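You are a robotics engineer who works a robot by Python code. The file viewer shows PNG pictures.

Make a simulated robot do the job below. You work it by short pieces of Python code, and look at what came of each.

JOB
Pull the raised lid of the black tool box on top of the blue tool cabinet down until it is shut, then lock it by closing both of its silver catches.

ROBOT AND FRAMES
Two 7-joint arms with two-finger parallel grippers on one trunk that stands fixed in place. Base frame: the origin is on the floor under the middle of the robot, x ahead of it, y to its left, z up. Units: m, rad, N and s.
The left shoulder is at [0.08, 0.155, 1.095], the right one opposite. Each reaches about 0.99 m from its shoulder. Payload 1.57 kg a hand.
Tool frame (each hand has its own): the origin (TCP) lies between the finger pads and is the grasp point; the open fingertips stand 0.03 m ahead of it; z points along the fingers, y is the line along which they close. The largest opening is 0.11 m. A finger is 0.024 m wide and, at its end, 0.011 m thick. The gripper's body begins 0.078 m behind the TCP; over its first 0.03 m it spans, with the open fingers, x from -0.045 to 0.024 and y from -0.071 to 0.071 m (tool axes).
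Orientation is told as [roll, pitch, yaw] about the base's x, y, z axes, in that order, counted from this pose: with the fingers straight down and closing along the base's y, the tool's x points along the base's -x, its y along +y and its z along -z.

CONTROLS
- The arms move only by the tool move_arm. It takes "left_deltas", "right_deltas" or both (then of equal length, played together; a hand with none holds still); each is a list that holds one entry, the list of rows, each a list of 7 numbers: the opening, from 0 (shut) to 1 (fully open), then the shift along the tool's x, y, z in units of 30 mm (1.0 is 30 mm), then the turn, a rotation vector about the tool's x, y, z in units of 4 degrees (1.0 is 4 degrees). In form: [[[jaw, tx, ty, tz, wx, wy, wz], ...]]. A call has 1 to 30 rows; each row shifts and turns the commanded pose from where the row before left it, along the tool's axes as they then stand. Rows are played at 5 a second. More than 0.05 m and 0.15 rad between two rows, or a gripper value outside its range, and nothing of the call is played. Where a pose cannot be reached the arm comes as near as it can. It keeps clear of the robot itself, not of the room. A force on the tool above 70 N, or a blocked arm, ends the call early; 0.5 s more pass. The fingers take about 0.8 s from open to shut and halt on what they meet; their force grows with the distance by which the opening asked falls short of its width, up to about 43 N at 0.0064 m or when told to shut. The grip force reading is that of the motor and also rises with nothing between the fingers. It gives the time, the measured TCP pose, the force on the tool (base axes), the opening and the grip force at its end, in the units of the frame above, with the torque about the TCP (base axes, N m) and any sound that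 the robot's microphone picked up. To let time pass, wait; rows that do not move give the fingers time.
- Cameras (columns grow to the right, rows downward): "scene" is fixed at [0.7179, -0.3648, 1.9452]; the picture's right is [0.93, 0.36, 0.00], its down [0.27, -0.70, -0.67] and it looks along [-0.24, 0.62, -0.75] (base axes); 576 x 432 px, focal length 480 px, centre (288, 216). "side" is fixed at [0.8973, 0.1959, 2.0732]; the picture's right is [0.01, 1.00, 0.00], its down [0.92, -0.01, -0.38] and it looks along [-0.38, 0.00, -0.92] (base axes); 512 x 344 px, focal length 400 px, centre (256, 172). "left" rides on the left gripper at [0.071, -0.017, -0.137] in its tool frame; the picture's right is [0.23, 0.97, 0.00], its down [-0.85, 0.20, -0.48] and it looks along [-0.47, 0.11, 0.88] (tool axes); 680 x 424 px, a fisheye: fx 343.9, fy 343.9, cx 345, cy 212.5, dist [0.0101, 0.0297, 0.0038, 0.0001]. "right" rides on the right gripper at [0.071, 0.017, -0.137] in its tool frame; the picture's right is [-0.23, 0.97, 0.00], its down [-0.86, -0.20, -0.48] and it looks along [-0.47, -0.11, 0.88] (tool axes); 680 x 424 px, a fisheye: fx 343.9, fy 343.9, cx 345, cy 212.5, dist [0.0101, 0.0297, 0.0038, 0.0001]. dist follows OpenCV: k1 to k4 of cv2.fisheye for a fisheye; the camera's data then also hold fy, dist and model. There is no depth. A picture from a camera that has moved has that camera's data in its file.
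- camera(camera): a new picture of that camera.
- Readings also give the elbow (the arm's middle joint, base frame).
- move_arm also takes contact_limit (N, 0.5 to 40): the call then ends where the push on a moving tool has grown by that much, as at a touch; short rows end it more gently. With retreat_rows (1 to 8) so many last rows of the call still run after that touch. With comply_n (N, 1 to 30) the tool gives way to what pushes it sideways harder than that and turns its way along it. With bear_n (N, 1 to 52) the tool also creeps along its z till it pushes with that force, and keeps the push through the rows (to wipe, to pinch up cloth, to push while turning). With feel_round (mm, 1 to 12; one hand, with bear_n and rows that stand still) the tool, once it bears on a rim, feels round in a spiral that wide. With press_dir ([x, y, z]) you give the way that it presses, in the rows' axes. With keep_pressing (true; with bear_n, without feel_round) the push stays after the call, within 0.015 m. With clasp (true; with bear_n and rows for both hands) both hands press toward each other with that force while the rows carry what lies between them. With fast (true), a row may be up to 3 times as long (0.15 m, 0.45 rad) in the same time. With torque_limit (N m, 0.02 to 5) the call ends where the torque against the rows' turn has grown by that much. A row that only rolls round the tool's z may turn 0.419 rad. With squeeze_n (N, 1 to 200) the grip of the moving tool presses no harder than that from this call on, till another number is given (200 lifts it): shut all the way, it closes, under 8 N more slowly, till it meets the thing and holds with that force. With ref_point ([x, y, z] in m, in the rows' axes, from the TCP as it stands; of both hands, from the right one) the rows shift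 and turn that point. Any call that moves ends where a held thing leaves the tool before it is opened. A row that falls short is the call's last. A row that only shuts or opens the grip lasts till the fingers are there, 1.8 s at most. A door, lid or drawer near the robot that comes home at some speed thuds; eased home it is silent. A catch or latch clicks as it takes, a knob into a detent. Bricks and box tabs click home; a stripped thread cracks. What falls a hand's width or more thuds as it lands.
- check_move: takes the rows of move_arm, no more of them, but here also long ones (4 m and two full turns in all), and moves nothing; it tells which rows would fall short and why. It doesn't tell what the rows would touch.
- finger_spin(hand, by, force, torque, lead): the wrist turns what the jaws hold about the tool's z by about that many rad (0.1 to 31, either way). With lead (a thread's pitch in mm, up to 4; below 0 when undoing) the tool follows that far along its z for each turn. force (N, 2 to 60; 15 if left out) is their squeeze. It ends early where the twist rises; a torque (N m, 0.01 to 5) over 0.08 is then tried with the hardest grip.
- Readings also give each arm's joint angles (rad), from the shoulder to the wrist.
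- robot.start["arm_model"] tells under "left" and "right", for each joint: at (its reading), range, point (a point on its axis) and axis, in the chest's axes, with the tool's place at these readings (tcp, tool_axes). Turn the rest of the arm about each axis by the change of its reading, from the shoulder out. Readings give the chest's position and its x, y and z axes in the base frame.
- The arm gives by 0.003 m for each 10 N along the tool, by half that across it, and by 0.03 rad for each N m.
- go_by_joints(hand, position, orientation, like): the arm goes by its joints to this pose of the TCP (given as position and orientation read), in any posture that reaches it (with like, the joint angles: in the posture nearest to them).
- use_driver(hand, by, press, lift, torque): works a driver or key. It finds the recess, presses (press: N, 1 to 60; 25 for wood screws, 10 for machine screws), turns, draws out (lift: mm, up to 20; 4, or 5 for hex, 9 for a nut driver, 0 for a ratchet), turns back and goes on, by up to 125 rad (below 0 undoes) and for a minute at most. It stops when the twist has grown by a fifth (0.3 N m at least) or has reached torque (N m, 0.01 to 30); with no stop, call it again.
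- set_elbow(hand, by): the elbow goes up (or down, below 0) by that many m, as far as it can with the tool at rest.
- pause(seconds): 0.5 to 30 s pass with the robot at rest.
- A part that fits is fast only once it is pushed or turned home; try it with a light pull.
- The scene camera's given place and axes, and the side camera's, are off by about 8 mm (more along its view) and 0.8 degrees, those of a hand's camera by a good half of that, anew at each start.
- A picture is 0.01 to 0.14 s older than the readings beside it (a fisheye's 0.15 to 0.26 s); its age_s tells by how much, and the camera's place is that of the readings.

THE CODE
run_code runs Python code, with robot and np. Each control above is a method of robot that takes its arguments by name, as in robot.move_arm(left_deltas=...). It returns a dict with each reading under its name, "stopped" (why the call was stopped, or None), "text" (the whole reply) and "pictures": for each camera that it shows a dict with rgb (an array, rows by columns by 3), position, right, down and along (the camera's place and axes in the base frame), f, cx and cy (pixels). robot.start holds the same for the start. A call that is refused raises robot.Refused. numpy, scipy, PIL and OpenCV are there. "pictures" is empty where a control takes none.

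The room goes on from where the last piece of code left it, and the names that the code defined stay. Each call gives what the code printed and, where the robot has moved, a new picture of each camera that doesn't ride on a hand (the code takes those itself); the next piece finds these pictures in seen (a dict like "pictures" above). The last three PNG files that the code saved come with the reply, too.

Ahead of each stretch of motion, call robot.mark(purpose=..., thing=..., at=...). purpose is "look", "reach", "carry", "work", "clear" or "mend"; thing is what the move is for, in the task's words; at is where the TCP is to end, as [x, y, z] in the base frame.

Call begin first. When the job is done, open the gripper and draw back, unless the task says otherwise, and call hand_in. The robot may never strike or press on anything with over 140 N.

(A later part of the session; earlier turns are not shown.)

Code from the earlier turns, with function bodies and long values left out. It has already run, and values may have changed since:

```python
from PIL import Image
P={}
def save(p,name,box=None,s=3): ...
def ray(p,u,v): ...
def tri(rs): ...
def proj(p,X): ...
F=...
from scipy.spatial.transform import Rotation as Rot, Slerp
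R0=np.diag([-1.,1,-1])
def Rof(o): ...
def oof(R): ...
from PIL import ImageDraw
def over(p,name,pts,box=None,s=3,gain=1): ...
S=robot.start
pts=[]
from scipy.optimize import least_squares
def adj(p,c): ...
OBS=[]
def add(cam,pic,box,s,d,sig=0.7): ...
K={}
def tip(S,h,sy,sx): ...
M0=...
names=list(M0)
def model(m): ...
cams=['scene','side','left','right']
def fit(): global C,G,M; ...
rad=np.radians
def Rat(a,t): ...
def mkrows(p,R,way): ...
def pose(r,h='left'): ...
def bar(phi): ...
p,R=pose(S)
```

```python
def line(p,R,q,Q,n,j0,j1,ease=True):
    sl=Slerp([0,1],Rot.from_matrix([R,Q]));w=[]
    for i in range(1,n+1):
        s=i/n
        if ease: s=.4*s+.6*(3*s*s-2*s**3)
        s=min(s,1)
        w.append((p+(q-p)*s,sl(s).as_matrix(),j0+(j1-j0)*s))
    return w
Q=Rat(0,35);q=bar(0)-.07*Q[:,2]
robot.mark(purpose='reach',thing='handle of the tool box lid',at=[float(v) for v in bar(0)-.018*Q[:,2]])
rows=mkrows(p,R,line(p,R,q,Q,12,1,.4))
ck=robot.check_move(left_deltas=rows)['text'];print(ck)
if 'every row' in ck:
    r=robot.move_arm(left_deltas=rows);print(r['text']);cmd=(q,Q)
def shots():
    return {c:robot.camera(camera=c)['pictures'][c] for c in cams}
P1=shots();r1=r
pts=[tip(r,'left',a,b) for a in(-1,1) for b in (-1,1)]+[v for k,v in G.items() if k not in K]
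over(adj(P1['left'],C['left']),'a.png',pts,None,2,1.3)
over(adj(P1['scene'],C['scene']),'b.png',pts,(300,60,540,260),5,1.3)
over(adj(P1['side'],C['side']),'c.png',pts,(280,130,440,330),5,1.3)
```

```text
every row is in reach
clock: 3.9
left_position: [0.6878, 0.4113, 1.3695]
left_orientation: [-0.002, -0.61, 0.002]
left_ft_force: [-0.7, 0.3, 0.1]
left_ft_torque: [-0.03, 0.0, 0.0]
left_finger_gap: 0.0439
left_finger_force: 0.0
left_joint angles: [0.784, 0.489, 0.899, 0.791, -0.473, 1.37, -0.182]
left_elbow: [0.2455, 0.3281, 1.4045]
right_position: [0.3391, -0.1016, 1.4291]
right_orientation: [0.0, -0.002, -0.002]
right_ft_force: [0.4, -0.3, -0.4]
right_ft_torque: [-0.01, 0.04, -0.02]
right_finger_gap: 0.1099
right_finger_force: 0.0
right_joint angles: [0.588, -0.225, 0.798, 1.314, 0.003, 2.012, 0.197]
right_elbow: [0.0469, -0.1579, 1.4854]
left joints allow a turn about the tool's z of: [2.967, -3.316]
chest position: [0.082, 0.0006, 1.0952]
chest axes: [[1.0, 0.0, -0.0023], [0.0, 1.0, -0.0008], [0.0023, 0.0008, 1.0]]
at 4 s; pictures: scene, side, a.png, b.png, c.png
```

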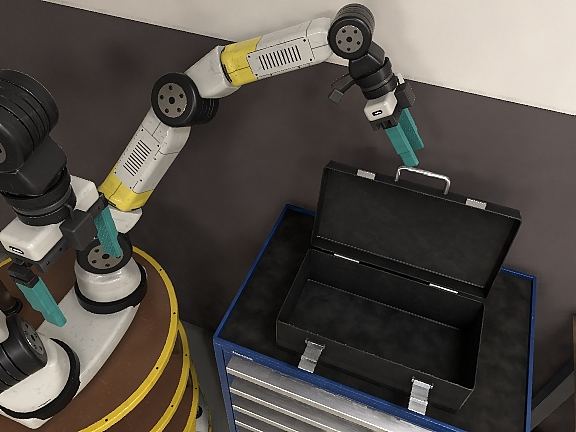

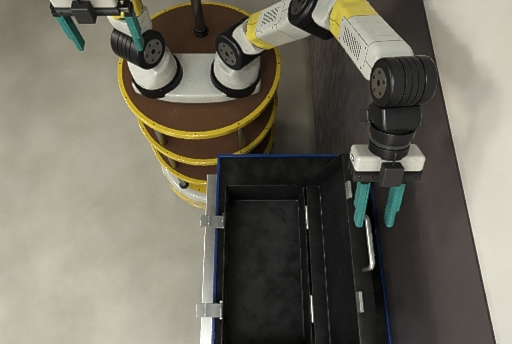

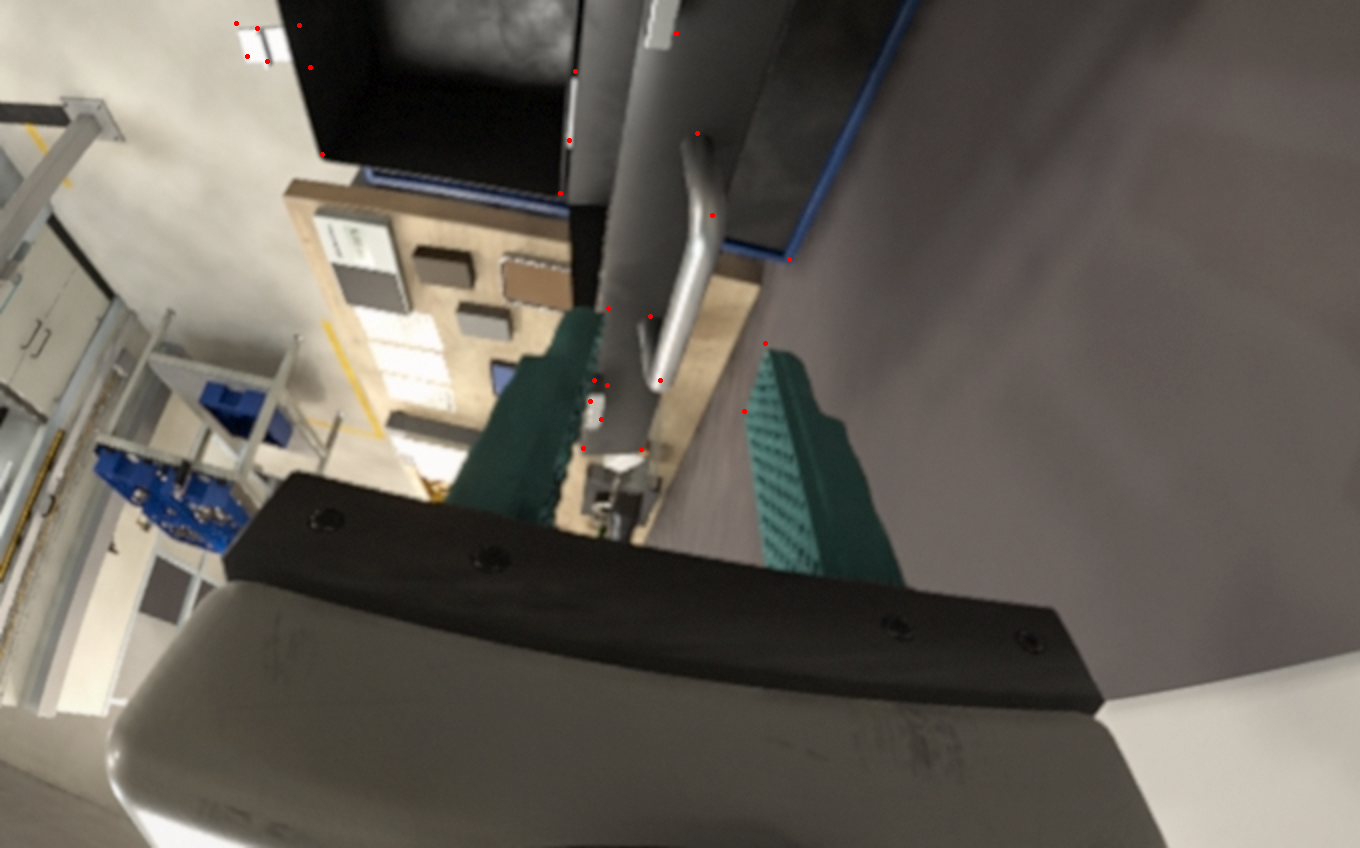

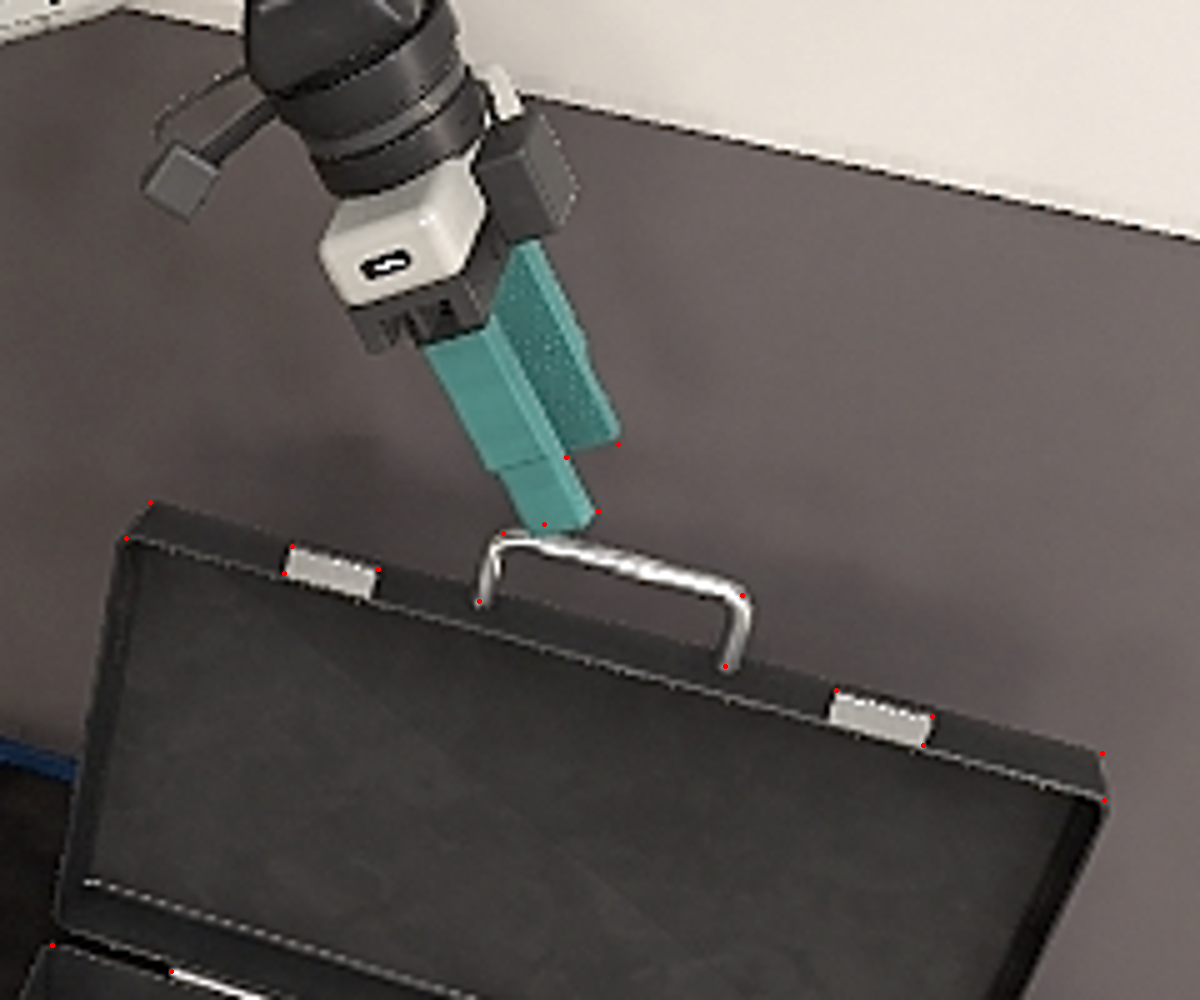

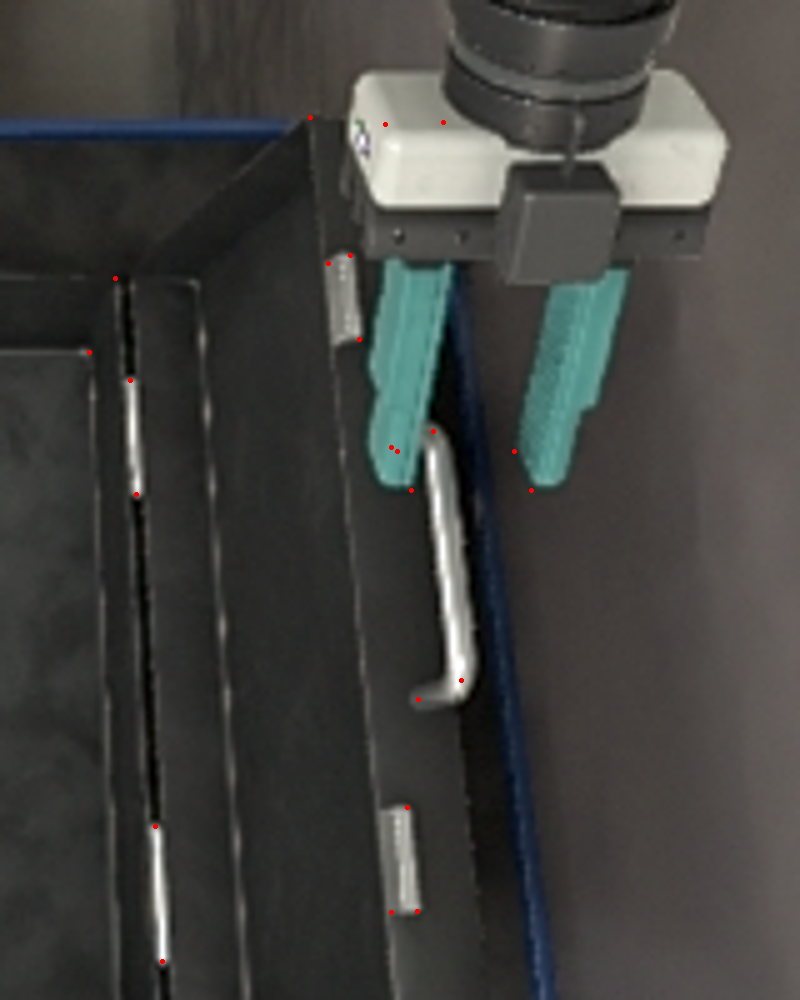

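```python
for a in(-1,1):
    for b in(-1,1): K[f'L1{a}{b}']=tip(r1,'left',a,b)
add('left',P1['left'],(0,0),2,{'c2ta':(236,29),'c2tb':(247,62),'rimFR':(322,159),'h2a':(575,78),'h2b':(570,147),'rimBR':(560,198),'hbL':(696,143),'hbR':(648,324),'hcL':(710,222),'hcR':(657,383),'lidlipR':(583,453),'lidtopR':(641,453),'cabBR':(789,261),'L1-11':(602,311),'L111':(767,348),'L11-1':(745,412)},1)
add('scene',P1['scene'],(300,60),5,{'L1-1-1':(598,511),'L11-1':(614,441)},.7)
add('side',P1['side'],(280,130),5,{'L1-1-1':(411,487),'L11-1':(533,487),'L111':(519,451)},.7)
fit()
print(bar(0))
q2=bar(0)-.017*Q[:,2]
assert np.linalg.norm(bar(0)-[.728,.412,1.311])<.006
p,R=cmd
r=robot.move_arm(left_deltas=mkrows(p,R,line(p,R,q2,Q,4,.4,.3)));cmd=(q2,Q);print(r['text'])
def brief(r):
    print({k:r[k] for k in ['clock','stopped','left_position','left_orientation','left_ft_force','left_ft_torque','left_finger_gap','left_finger_force','left_elbow']})
if np.linalg.norm(r['left_ft_force'])<5:
    r=robot.move_arm(left_deltas=[[[0,0,0,0,0,0,0]]],squeeze_n=12);print(r['text'])
P2=shots()
over(P2['left'],'a.png',[],None,2,1.3)
over(P2['scene'],'b.png',[],(300,60,540,260),5,1.3)
```

```text
scene [ 0.007  -0.0049  0.0004  0.0194  0.0133 -0.0152]
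side [-0.0086 -0.0019  0.0073 -0.0055  0.0082  0.0005]
left [ 0.0025 -0.0003 -0.0108 -0.0007  0.002   0.0039]
right [-0.0022  0.0037  0.0011 -0.0017 -0.0004 -0.005 ]
{'cx': (0.7296, 0.0007), 'hy': (0.3257, 0.0011), 'hz': (1.084, 0.0018), 'psi': (-0.0014, 0.0017), 'W': (0.1967, 0.0006), 'yF': (-0.206, 0.001), 'yB': (-0.0042, 0.001), 'zr': (-0.0027, 0.0014), 'ly': (0.0567, 0.0011), 'lz': (0.1987, 0.0016), 'ty': (0.0913, 0.0012), 'tz': (0.1911, 0.0016), 'ha': (0.14, 0.0007), 'hb': (0.0802, 0.0008), 'hbx': (0.0504, 0.0006), 'hby': (0.077, 0.001), 'hbz': (0.1976, 0.0017), 'hcx': (0.0479, 0.0006), 'hcy': (0.0854, 0.001), 'hcz': (0.2271, 0.0017), 'cc': (0.1101, 0.0004), 'cw': (0.0154, 0.0004), 'cty': (-0.2735, 0.0008), 'ctz': (-0.0316, 0.0015), 'cmy': (-0.2514, 0.0011), 'cmz': (-0.0274, 0.0025), 'pw': (0.0195, 0.0006), 'cpy': (-0.2141, 0.0011), 'cpz': (-0.029, 0.0023), 'kw': (0.0182, 0.0005), 'ky': (0.0648, 0.0013), 'kz': (0.2102, 0.0021), 'k2y': (0.0573, 0.0016), 'k2z': (0.2014, 0.0026), 'fz': (-0.1213, 0.0054), 'fy': (-0.0054, 0.0027), 'fx': (0.1943, 0.002), 'cab0': (0.3911, 0.0012), 'cab1': (1.0681, 0.0026), 'cabB': (0.5412, 0.0026), 'cabF': (0.0851, 0.0015), 'cabz': (0.9658, 0.0029), 'cpsi': (-0.0022, 0.0024)}
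rms 0.6045871908466238 [('left', 'L1-11', array([3.7, 0.2]))]
[0.72961276 0.41114444 1.31111275]
clock: 5.1
left_position: [0.7194, 0.4121, 1.3268]
left_orientation: [-0.003, -0.613, 0.002]
left_ft_force: [1.0, -0.6, 0.7]
left_ft_torque: [0.0, 0.0, 0.03]
left_finger_gap: 0.033
left_finger_force: 0.0
left_joint angles: [0.764, 0.539, 0.871, 0.85, -0.492, 1.265, -0.164]
left_elbow: [0.2598, 0.3374, 1.3933]
right_position: [0.3392, -0.1015, 1.4291]
right_orientation: [0.0, -0.002, -0.002]
right_ft_force: [0.7, 0.3, 0.6]
right_ft_torque: [-0.01, -0.01, -0.03]
right_finger_gap: 0.1099
right_finger_force: 0.2
right_joint angles: [0.588, -0.225, 0.798, 1.314, 0.003, 2.012, 0.195]
right_elbow: [0.043, -0.1623, 1.4863]
left joints allow a turn about the tool's z of: [2.967, -3.316]
chest position: [0.0822, 0.0007, 1.0952]
chest axes: [[1.0, 0.0, -0.0025], [0.0, 1.0, -0.0008], [0.0025, 0.0008, 1.0]]
clock: 7.0
left_position: [0.7195, 0.4117, 1.3265]
left_orientation: [-0.005, -0.612, 0.006]
left_ft_force: [-1.3, -2.0, -0.4]
left_mean force: [-0.02, 0.02, -0.17]
left_ft_torque: [-0.03, 0.05, 0.08]
left_finger_gap: 0.0101
left_finger_force: 7.7
left_joint angles: [0.761, 0.541, 0.869, 0.845, -0.492, 1.271, -0.164]
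left_elbow: [0.2598, 0.3383, 1.3929]
right_position: [0.3394, -0.1016, 1.429]
right_orientation: [0.0, -0.002, -0.002]
right_ft_force: [0.0, -0.3, 0.0]
right_mean force: [0.11, 0.12, 0.17]
right_ft_torque: [0.04, 0.01, -0.03]
right_finger_gap: 0.1099
right_finger_force: 0.0
right_joint angles: [0.588, -0.225, 0.798, 1.314, 0.003, 2.012, 0.195]
right_elbow: [0.043, -0.1623, 1.4863]
left joints allow a turn about the tool's z of: [2.967, -3.316]
chest position: [0.0822, 0.0006, 1.0952]
chest axes: [[1.0, 0.0, -0.0025], [0.0, 1.0, -0.0007], [0.0025, 0.0007, 1.0]]
at 7 s; pictures: scene, side, a.png, b.png
```

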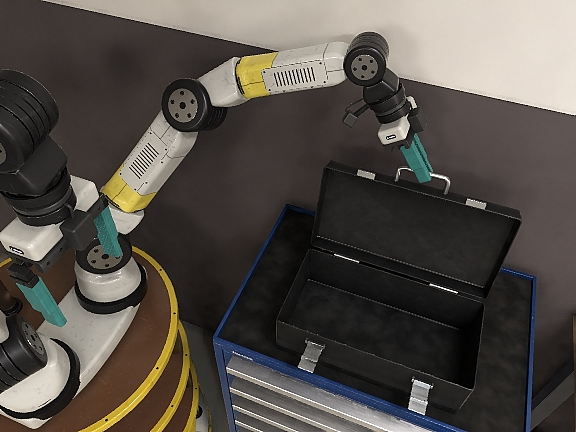

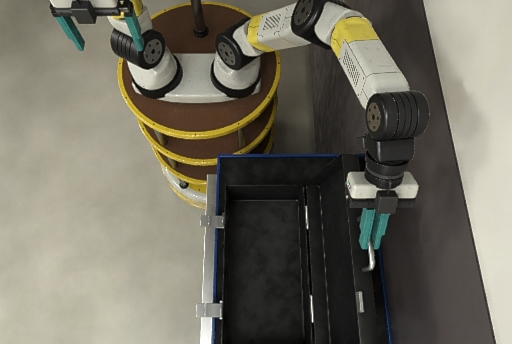

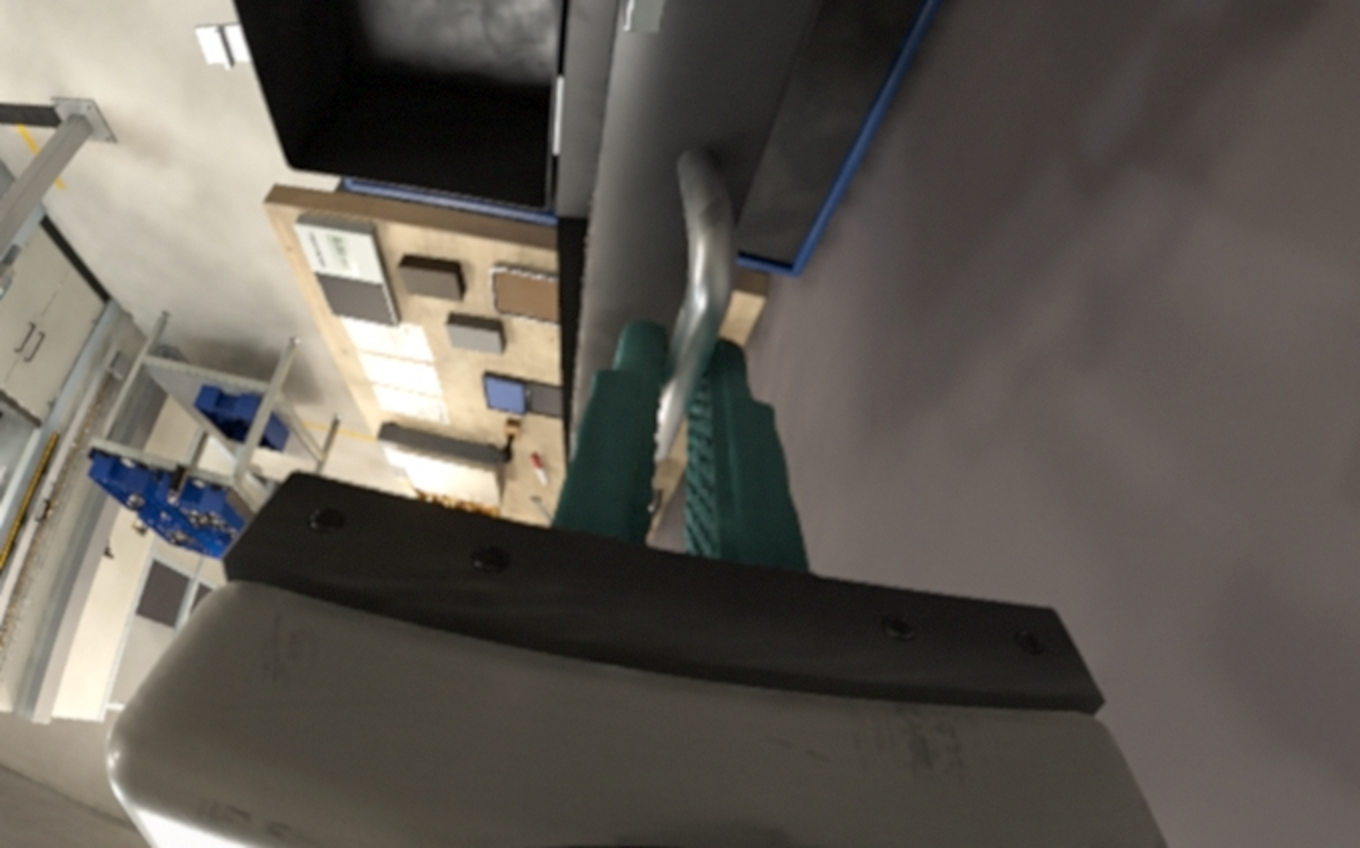

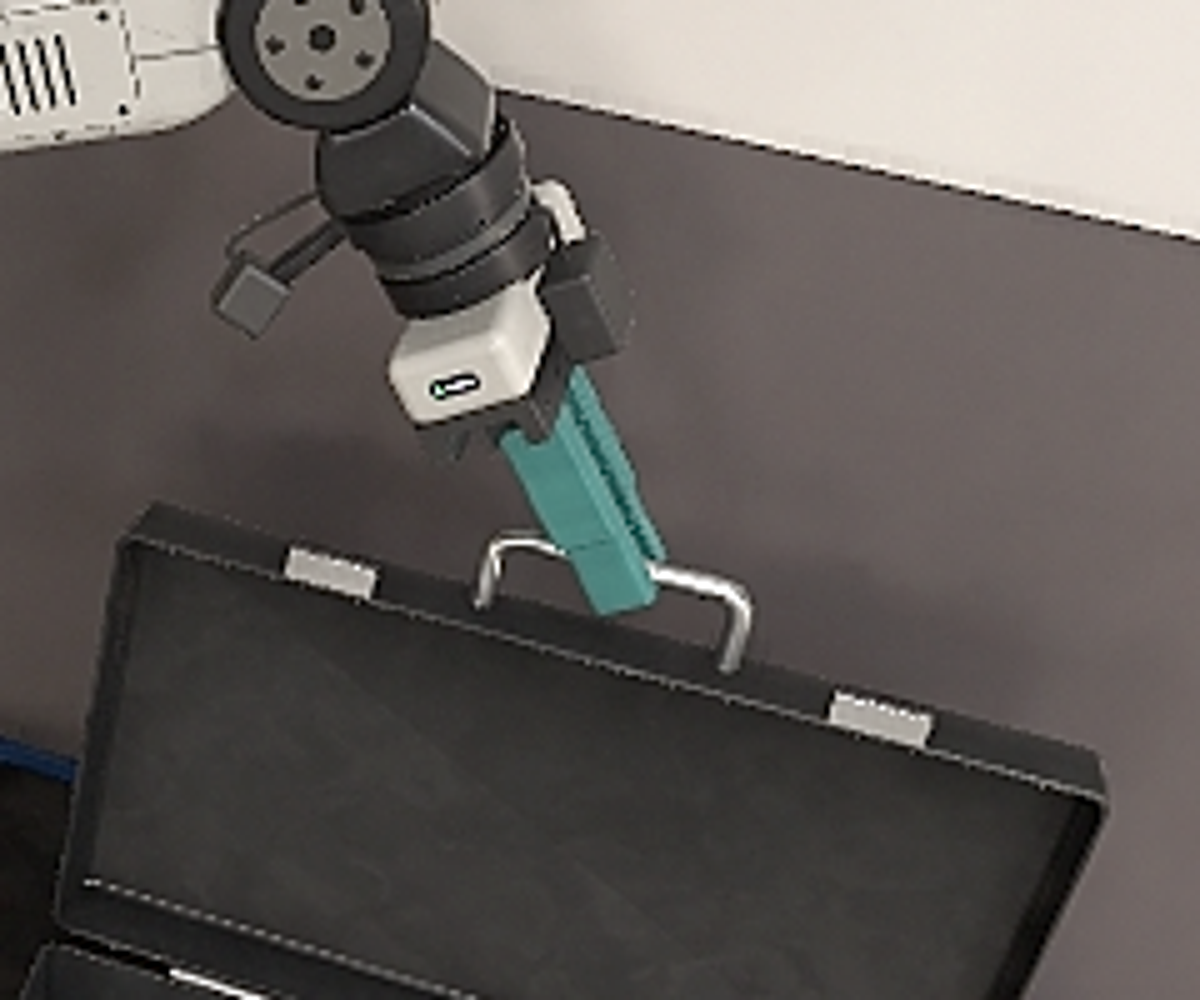

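```python
def arcpose(phi):
    Q=Rat(75*phi/106,35);return (bar(phi)-.017*Q[:,2],Q,0)
robot.mark(purpose='work',thing='lid of the black tool box',at=[float(v) for v in arcpose(106)[0]])
def go(way,**kw):
    global cmd,r
    r=robot.move_arm(left_deltas=mkrows(*cmd,way),**kw)
    cmd=way[-1][:2] if not r['stopped'] else pose(r)
    print('\n'.join(l for l in r['text'].split('\n') if not l.startswith(('right_','chest','left joints allow'))))
    print('aim',way[-1][0].round(4),'\n')
    return r
go([arcpose(a) for a in (2,6,11,17,23,29,35,41,47,52)])
if not r['stopped'] and np.linalg.norm(r['left_ft_force'])<12:
    w=[arcpose(a) for a in (57,63,69,75,81,86,91,95,98,100)]
    ck=robot.check_move(left_deltas=mkrows(*cmd,w))['text'];print(ck)
    if 'every row' in ck: go(w)
P3=shots()
pts=[v for k,v in G.items() if k[0] in 'cr' and k not in K]
over(adj(P3['left'],C['left']),'a.png',pts,None,2,1.3)
over(adj(P3['scene'],C['scene']),'b.png',pts,(260,220,520,432),5,1.3)
```

```text
clock: 9.5
left_position: [0.7207, 0.1897, 1.3032]
left_orientation: [0.74, -0.472, -0.391]
left_ft_force: [-2.5, 0.1, -3.2]
left_ft_torque: [0.01, 0.15, 0.0]
left_finger_gap: 0.0102
left_finger_force: 8.1
left_joint angles: [0.192, 0.408, 0.691, 1.349, -1.223, 1.283, 0.422]
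left_elbow: [0.2634, 0.2234, 1.437]
aim [0.7199 0.191  1.3023] 

every row is in reach
clock: 11.7
left_position: [0.7199, 0.0732, 1.1356]
left_orientation: [1.293, -0.186, -0.58]
left_ft_force: [3.9, 0.3, -2.8]
left_ft_torque: [-0.05, 0.23, -0.09]
left_finger_gap: 0.0102
left_finger_force: 7.9
left_joint angles: [-0.22, 0.773, 0.45, 1.581, -1.737, 1.635, 0.813]
left_elbow: [0.367, 0.1142, 1.3607]
aim [0.7199 0.0741 1.1333]
at 12 s; pictures: scene, side, a.png, b.png
```

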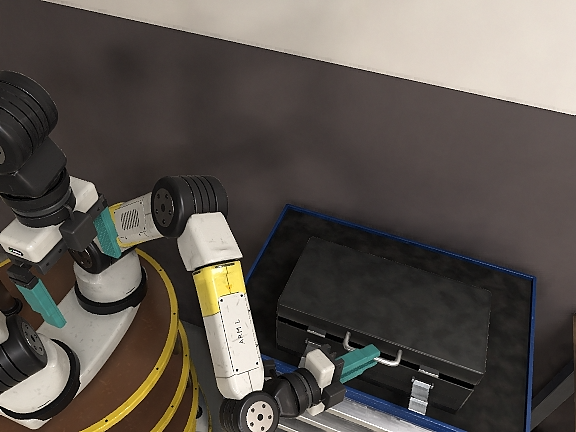

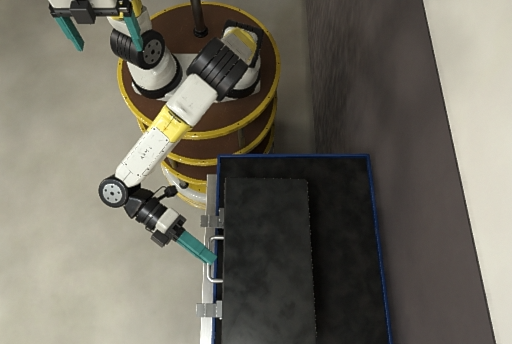

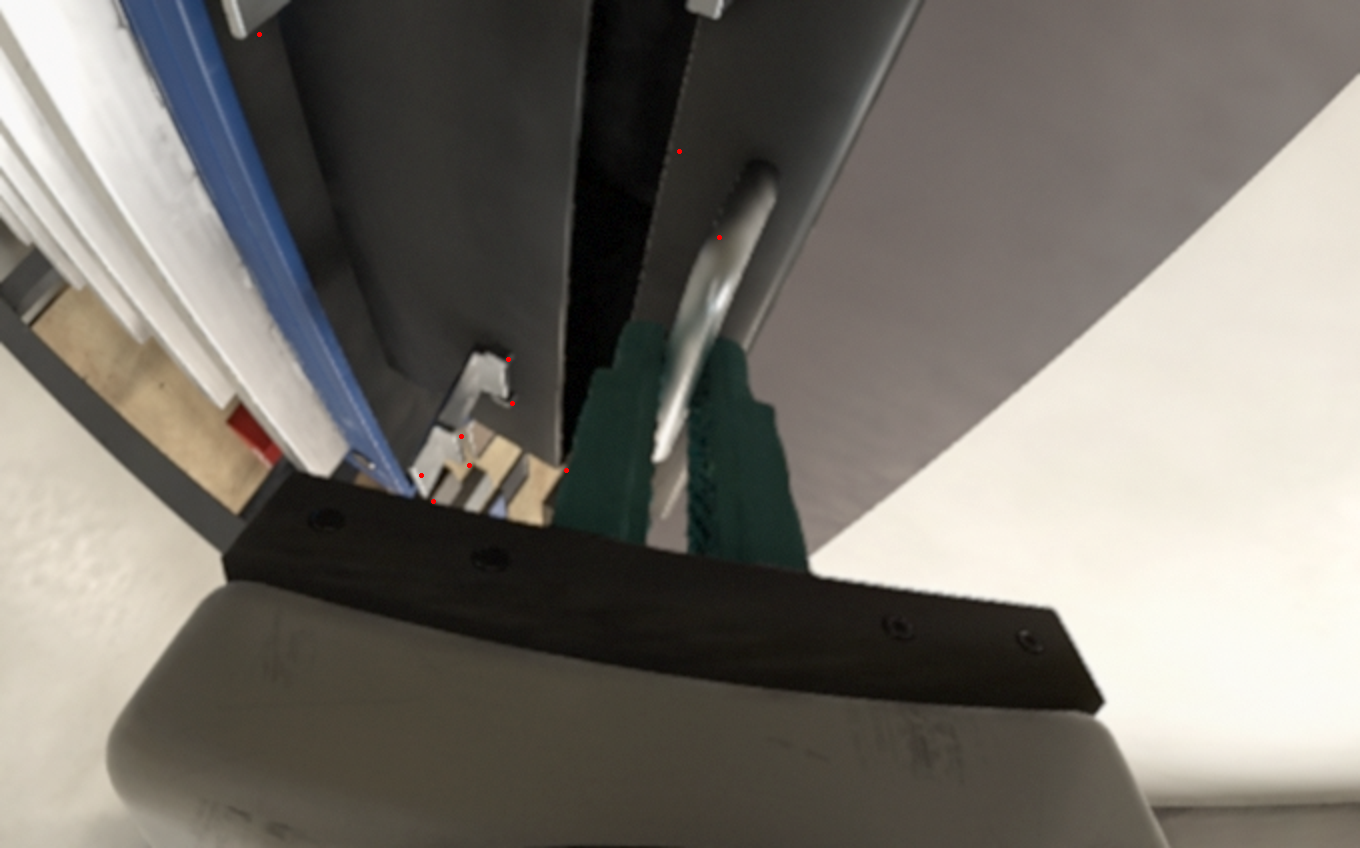

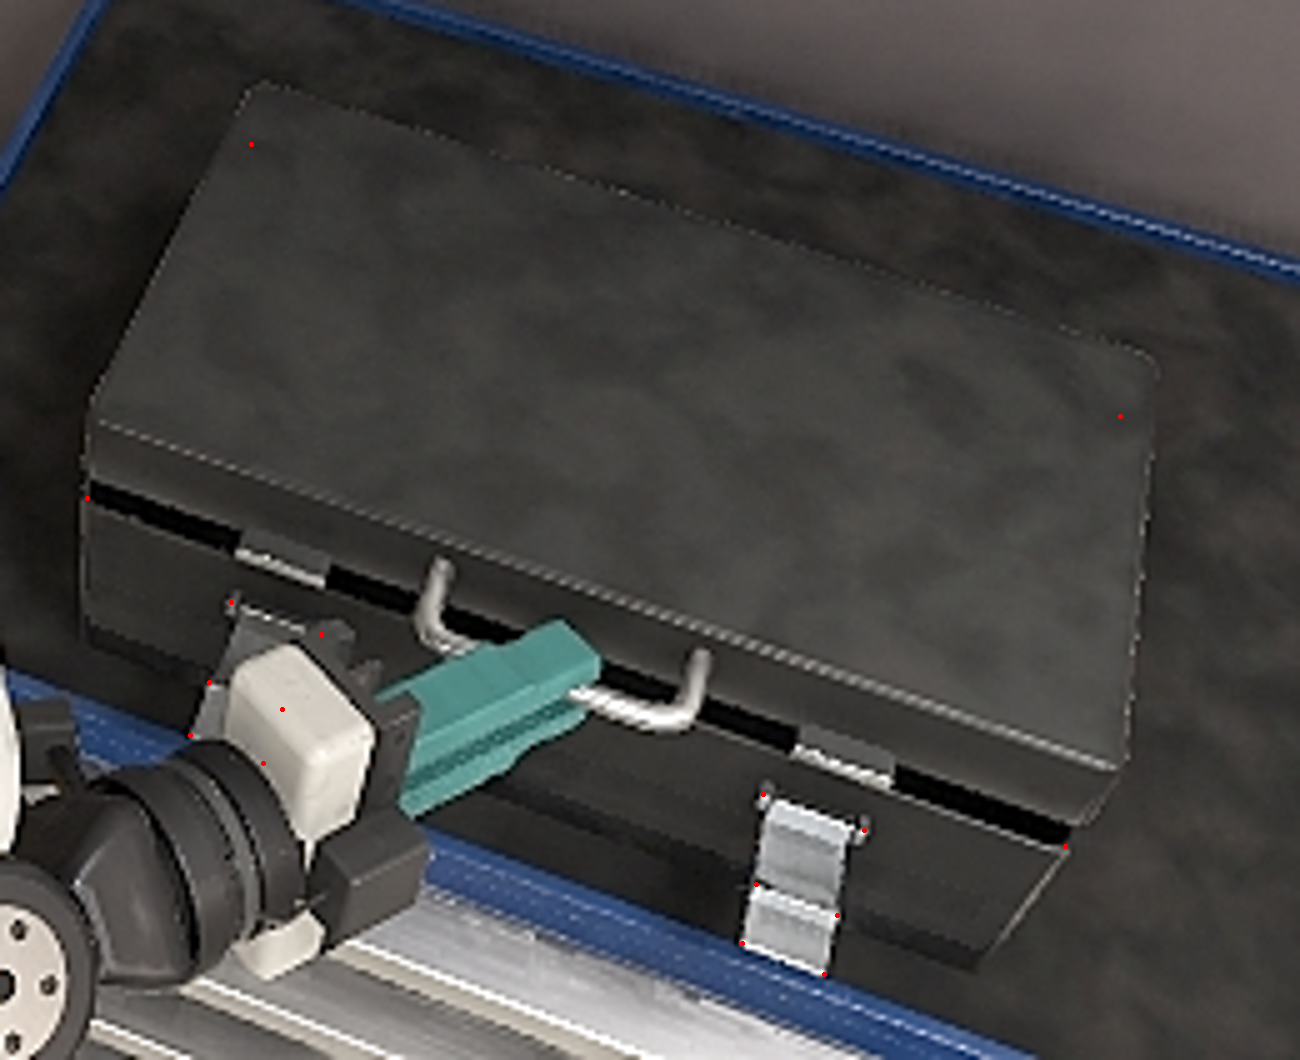

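```python
go([arcpose(a) for a in (101.2,102.4,103.6,104.6,105.4,106,106.5,107,107.5,108)],contact_limit=7)
P4=shots()
over(adj(P4['left'],C['left']),'a.png',pts,None,2,1.3)
over(adj(P4['scene'],C['scene']),'b.png',pts,(260,220,520,432),5,1.3)
over(P4['left'],'c.png',[],(180,130,340,270),8,1.3)
```

```text
clock: 13.7
left_position: [0.7207, 0.0689, 1.1103]
left_orientation: [1.355, -0.148, -0.599]
left_ft_force: [1.2, -0.5, -0.8]
left_ft_torque: [-0.06, 0.09, -0.09]
left_finger_gap: 0.0102
left_finger_force: 8.1
left_joint angles: [-0.236, 0.831, 0.429, 1.597, -1.791, 1.676, 0.841]
left_elbow: [0.3802, 0.1042, 1.341]
stopped in row 7 (left hand): the force on the tool changed by as much as was asked; the commanded pose now lies on the row's line, as far along as the tool got
aim [0.7199 0.0698 1.0983]
at 14 s; pictures: scene, side, a.png, b.png, c.png
```

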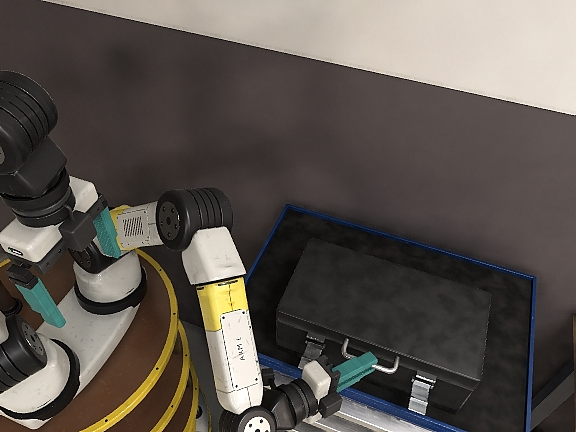

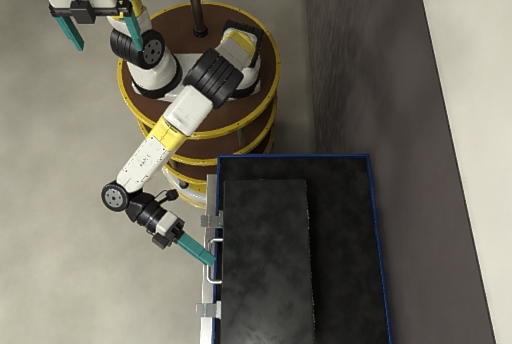

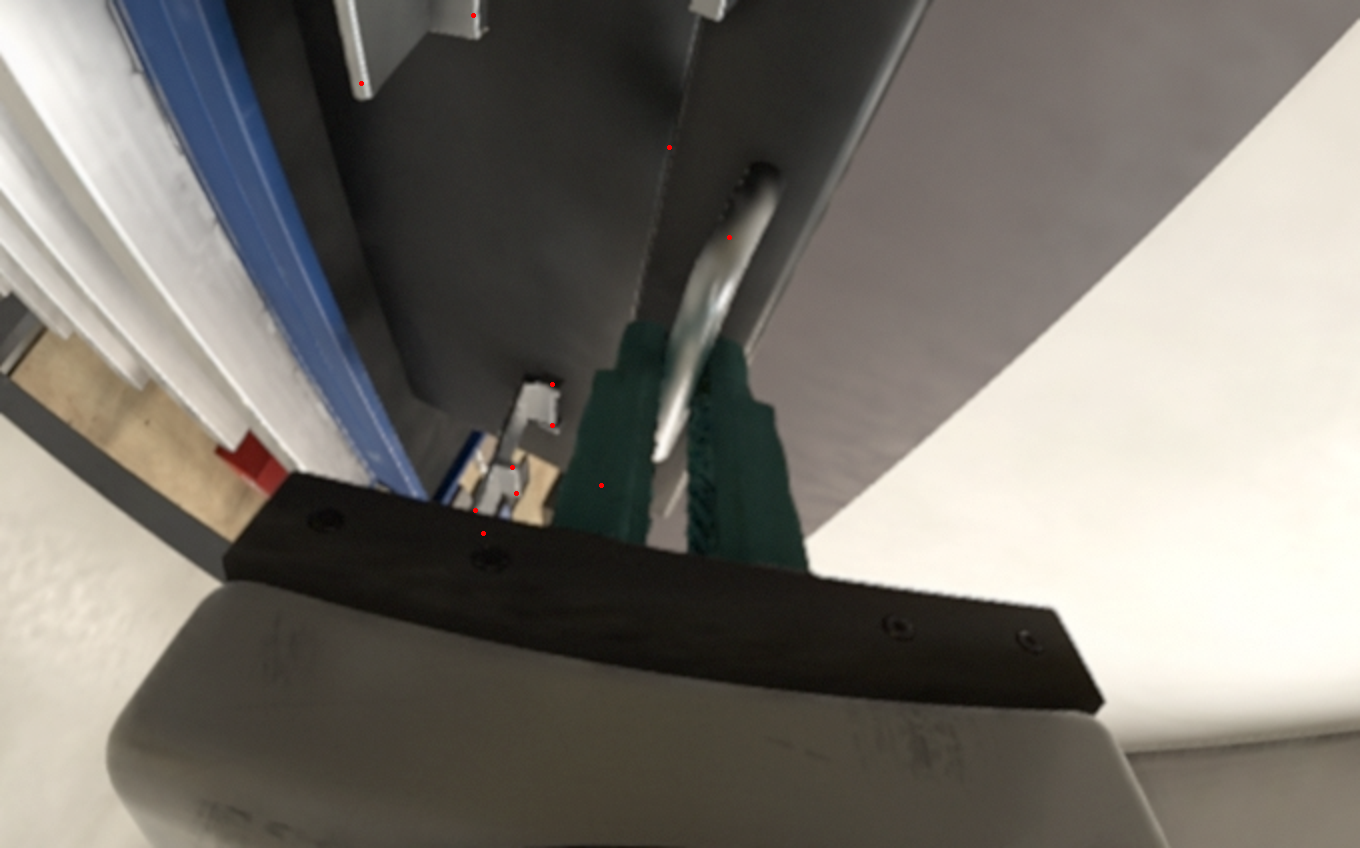

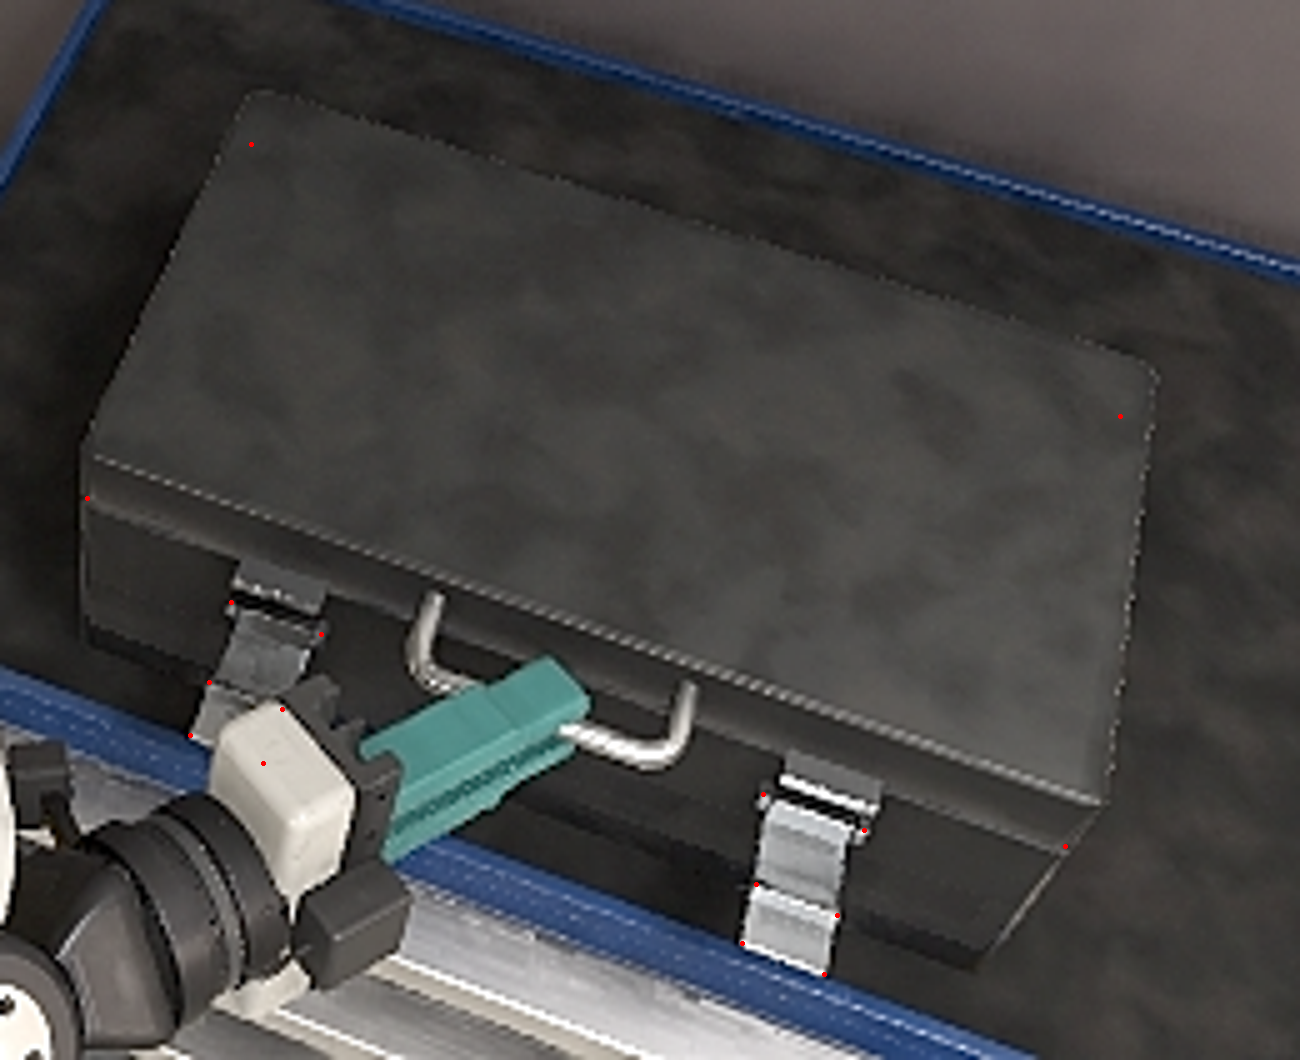

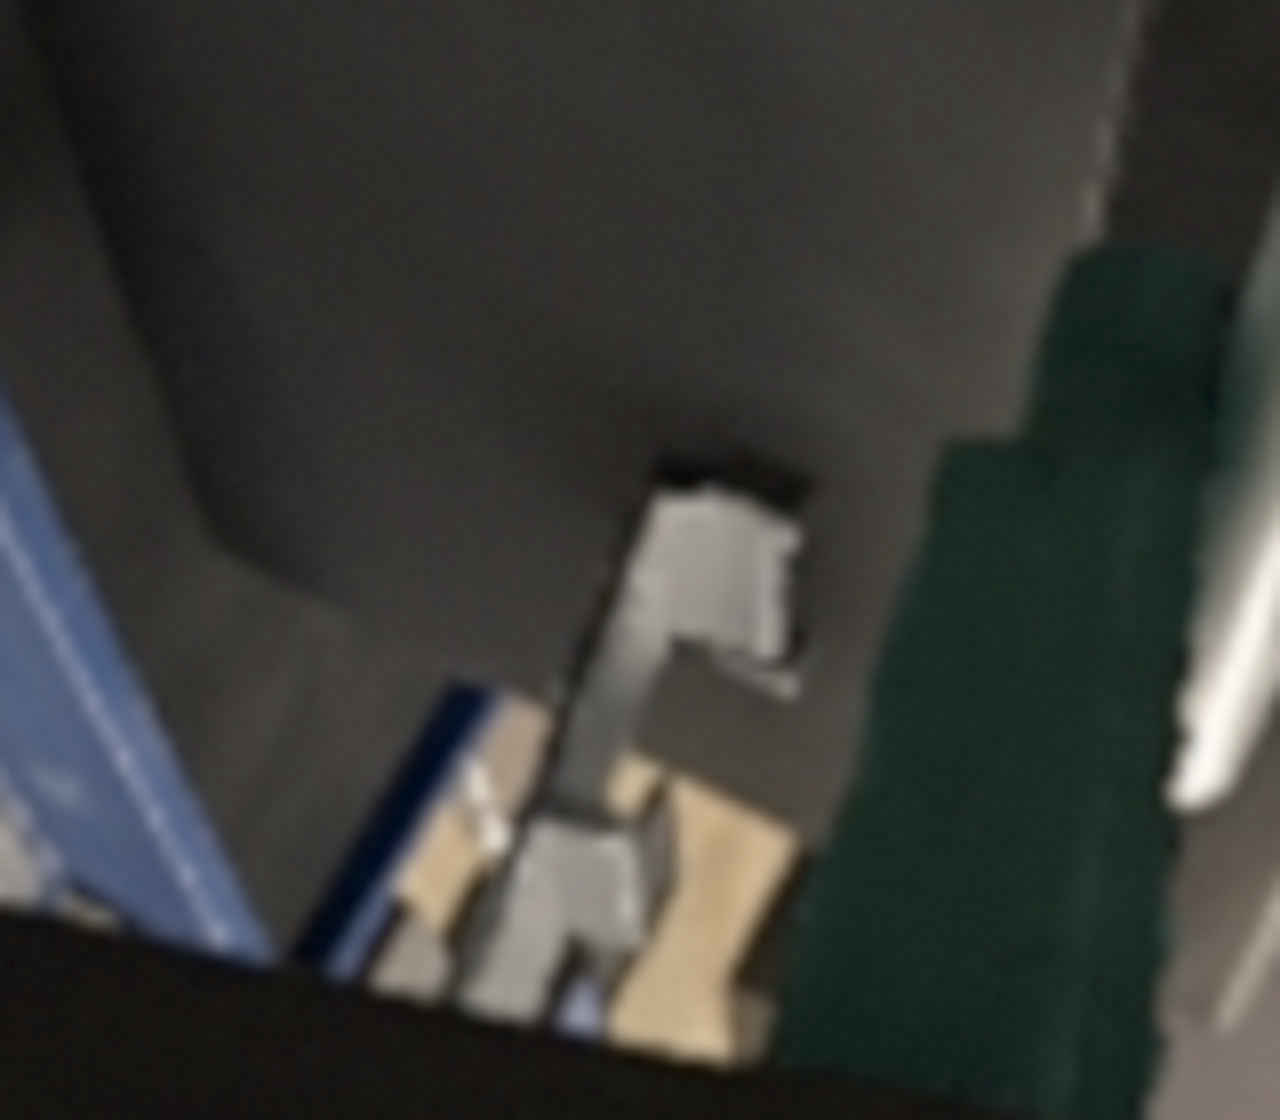

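```python
from scipy.interpolate import CubicSpline
CO=np.array([.011,.010,.029])
def corner(p,R): return p+R@CO
def via(cs,Q1,n,jaws):
    p,R=cmd;cs=np.array([corner(p,R)]+list(cs));d=np.r_[0,np.cumsum(np.linalg.norm(np.diff(cs,axis=0),axis=1))];d/=d[-1]
    sp=CubicSpline(d,cs,bc_type='natural');sl=Slerp([0,1],Rot.from_matrix([R,Q1]));w=[]
    for i in range(1,n+1):
        s=i/n;s=min(1,.5*s+.5*(3*s*s-2*s**3));Q=sl(s).as_matrix()
        w.append((sp(s)-Q@CO,Q,jaws[min(i-1,len(jaws)-1)]))
    return w
Q2=Rat(78,27);xc2=M['cx']+M['cc']-.003;xc1=M['cx']-M['cc']-.002
w=via([(.722,.062,1.114),(.76,.036,1.075),(.818,.042,1.036),(xc2,.066,1.034)],Q2,10,[.27,.27,.27,.2,.1,0])
for a in w: print(corner(*a[:2]).round(3),a[2])
ck=robot.check_move(left_deltas=mkrows(*cmd,w))['text'];print(ck)
assert 'every row' in ck
robot.mark(purpose='clear',thing='handle of the tool box lid',at=[float(v) for v in cmd[0]])
go([(*cmd,.27)])
robot.mark(purpose='reach',thing='far silver catch',at=[float(v) for v in w[-1][0]])
go(w)
def look():
    global PP
    PP=shots()
    ex=[corner(*pose(r))]
    over(adj(PP['left'],C['left']),'a.png',pts+ex,None,2,1.3)
    over(adj(PP['scene'],C['scene']),'b.png',pts+ex,(260,280,520,432),5,1.3)
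    over(adj(PP['side'],C['side']),'c.png',pts+ex,(150,160,330,344),5,1.3)
look();P5=PP
```

```text
[0.725 0.087 1.114] 0.27
[0.722 0.069 1.115] 0.27
[0.726 0.053 1.109] 0.27
[0.74  0.043 1.094] 0.2
[0.761 0.036 1.075] 0.1
[0.782 0.032 1.056] 0
[0.802 0.034 1.043] 0
[0.818 0.042 1.036] 0
[0.829 0.055 1.034] 0
[0.837 0.066 1.034] 0
every row is in reach
clock: 15.1
left_position: [0.7196, 0.0716, 1.11]
left_orientation: [1.354, -0.148, -0.593]
left_ft_force: [-0.6, -1.2, -0.1]
left_mean force: [0.49, -0.37, -0.55]
left_ft_torque: [-0.02, -0.02, -0.01]
left_finger_gap: 0.0298
left_finger_force: 0.1
left_joint angles: [-0.234, 0.833, 0.426, 1.595, -1.785, 1.681, 0.841]
left_elbow: [0.3829, 0.1053, 1.3448]
aim [0.7207 0.0689 1.1103] 

clock: 17.6
left_position: [0.8338, 0.0346, 1.0317]
left_orientation: [1.385, -0.092, -0.456]
left_ft_force: [1.0, 0.2, 0.1]
left_ft_torque: [0.01, 0.02, -0.02]
left_finger_gap: 0.0
left_finger_force: 0.1
left_joint angles: [-0.368, 1.356, 0.314, 0.693, -1.82, 1.663, 0.476]
left_elbow: [0.4403, 0.0103, 1.1676]
aim [0.8333 0.0338 1.0306]
at 18 s; pictures: scene, side, a.png, b.png, c.png
```

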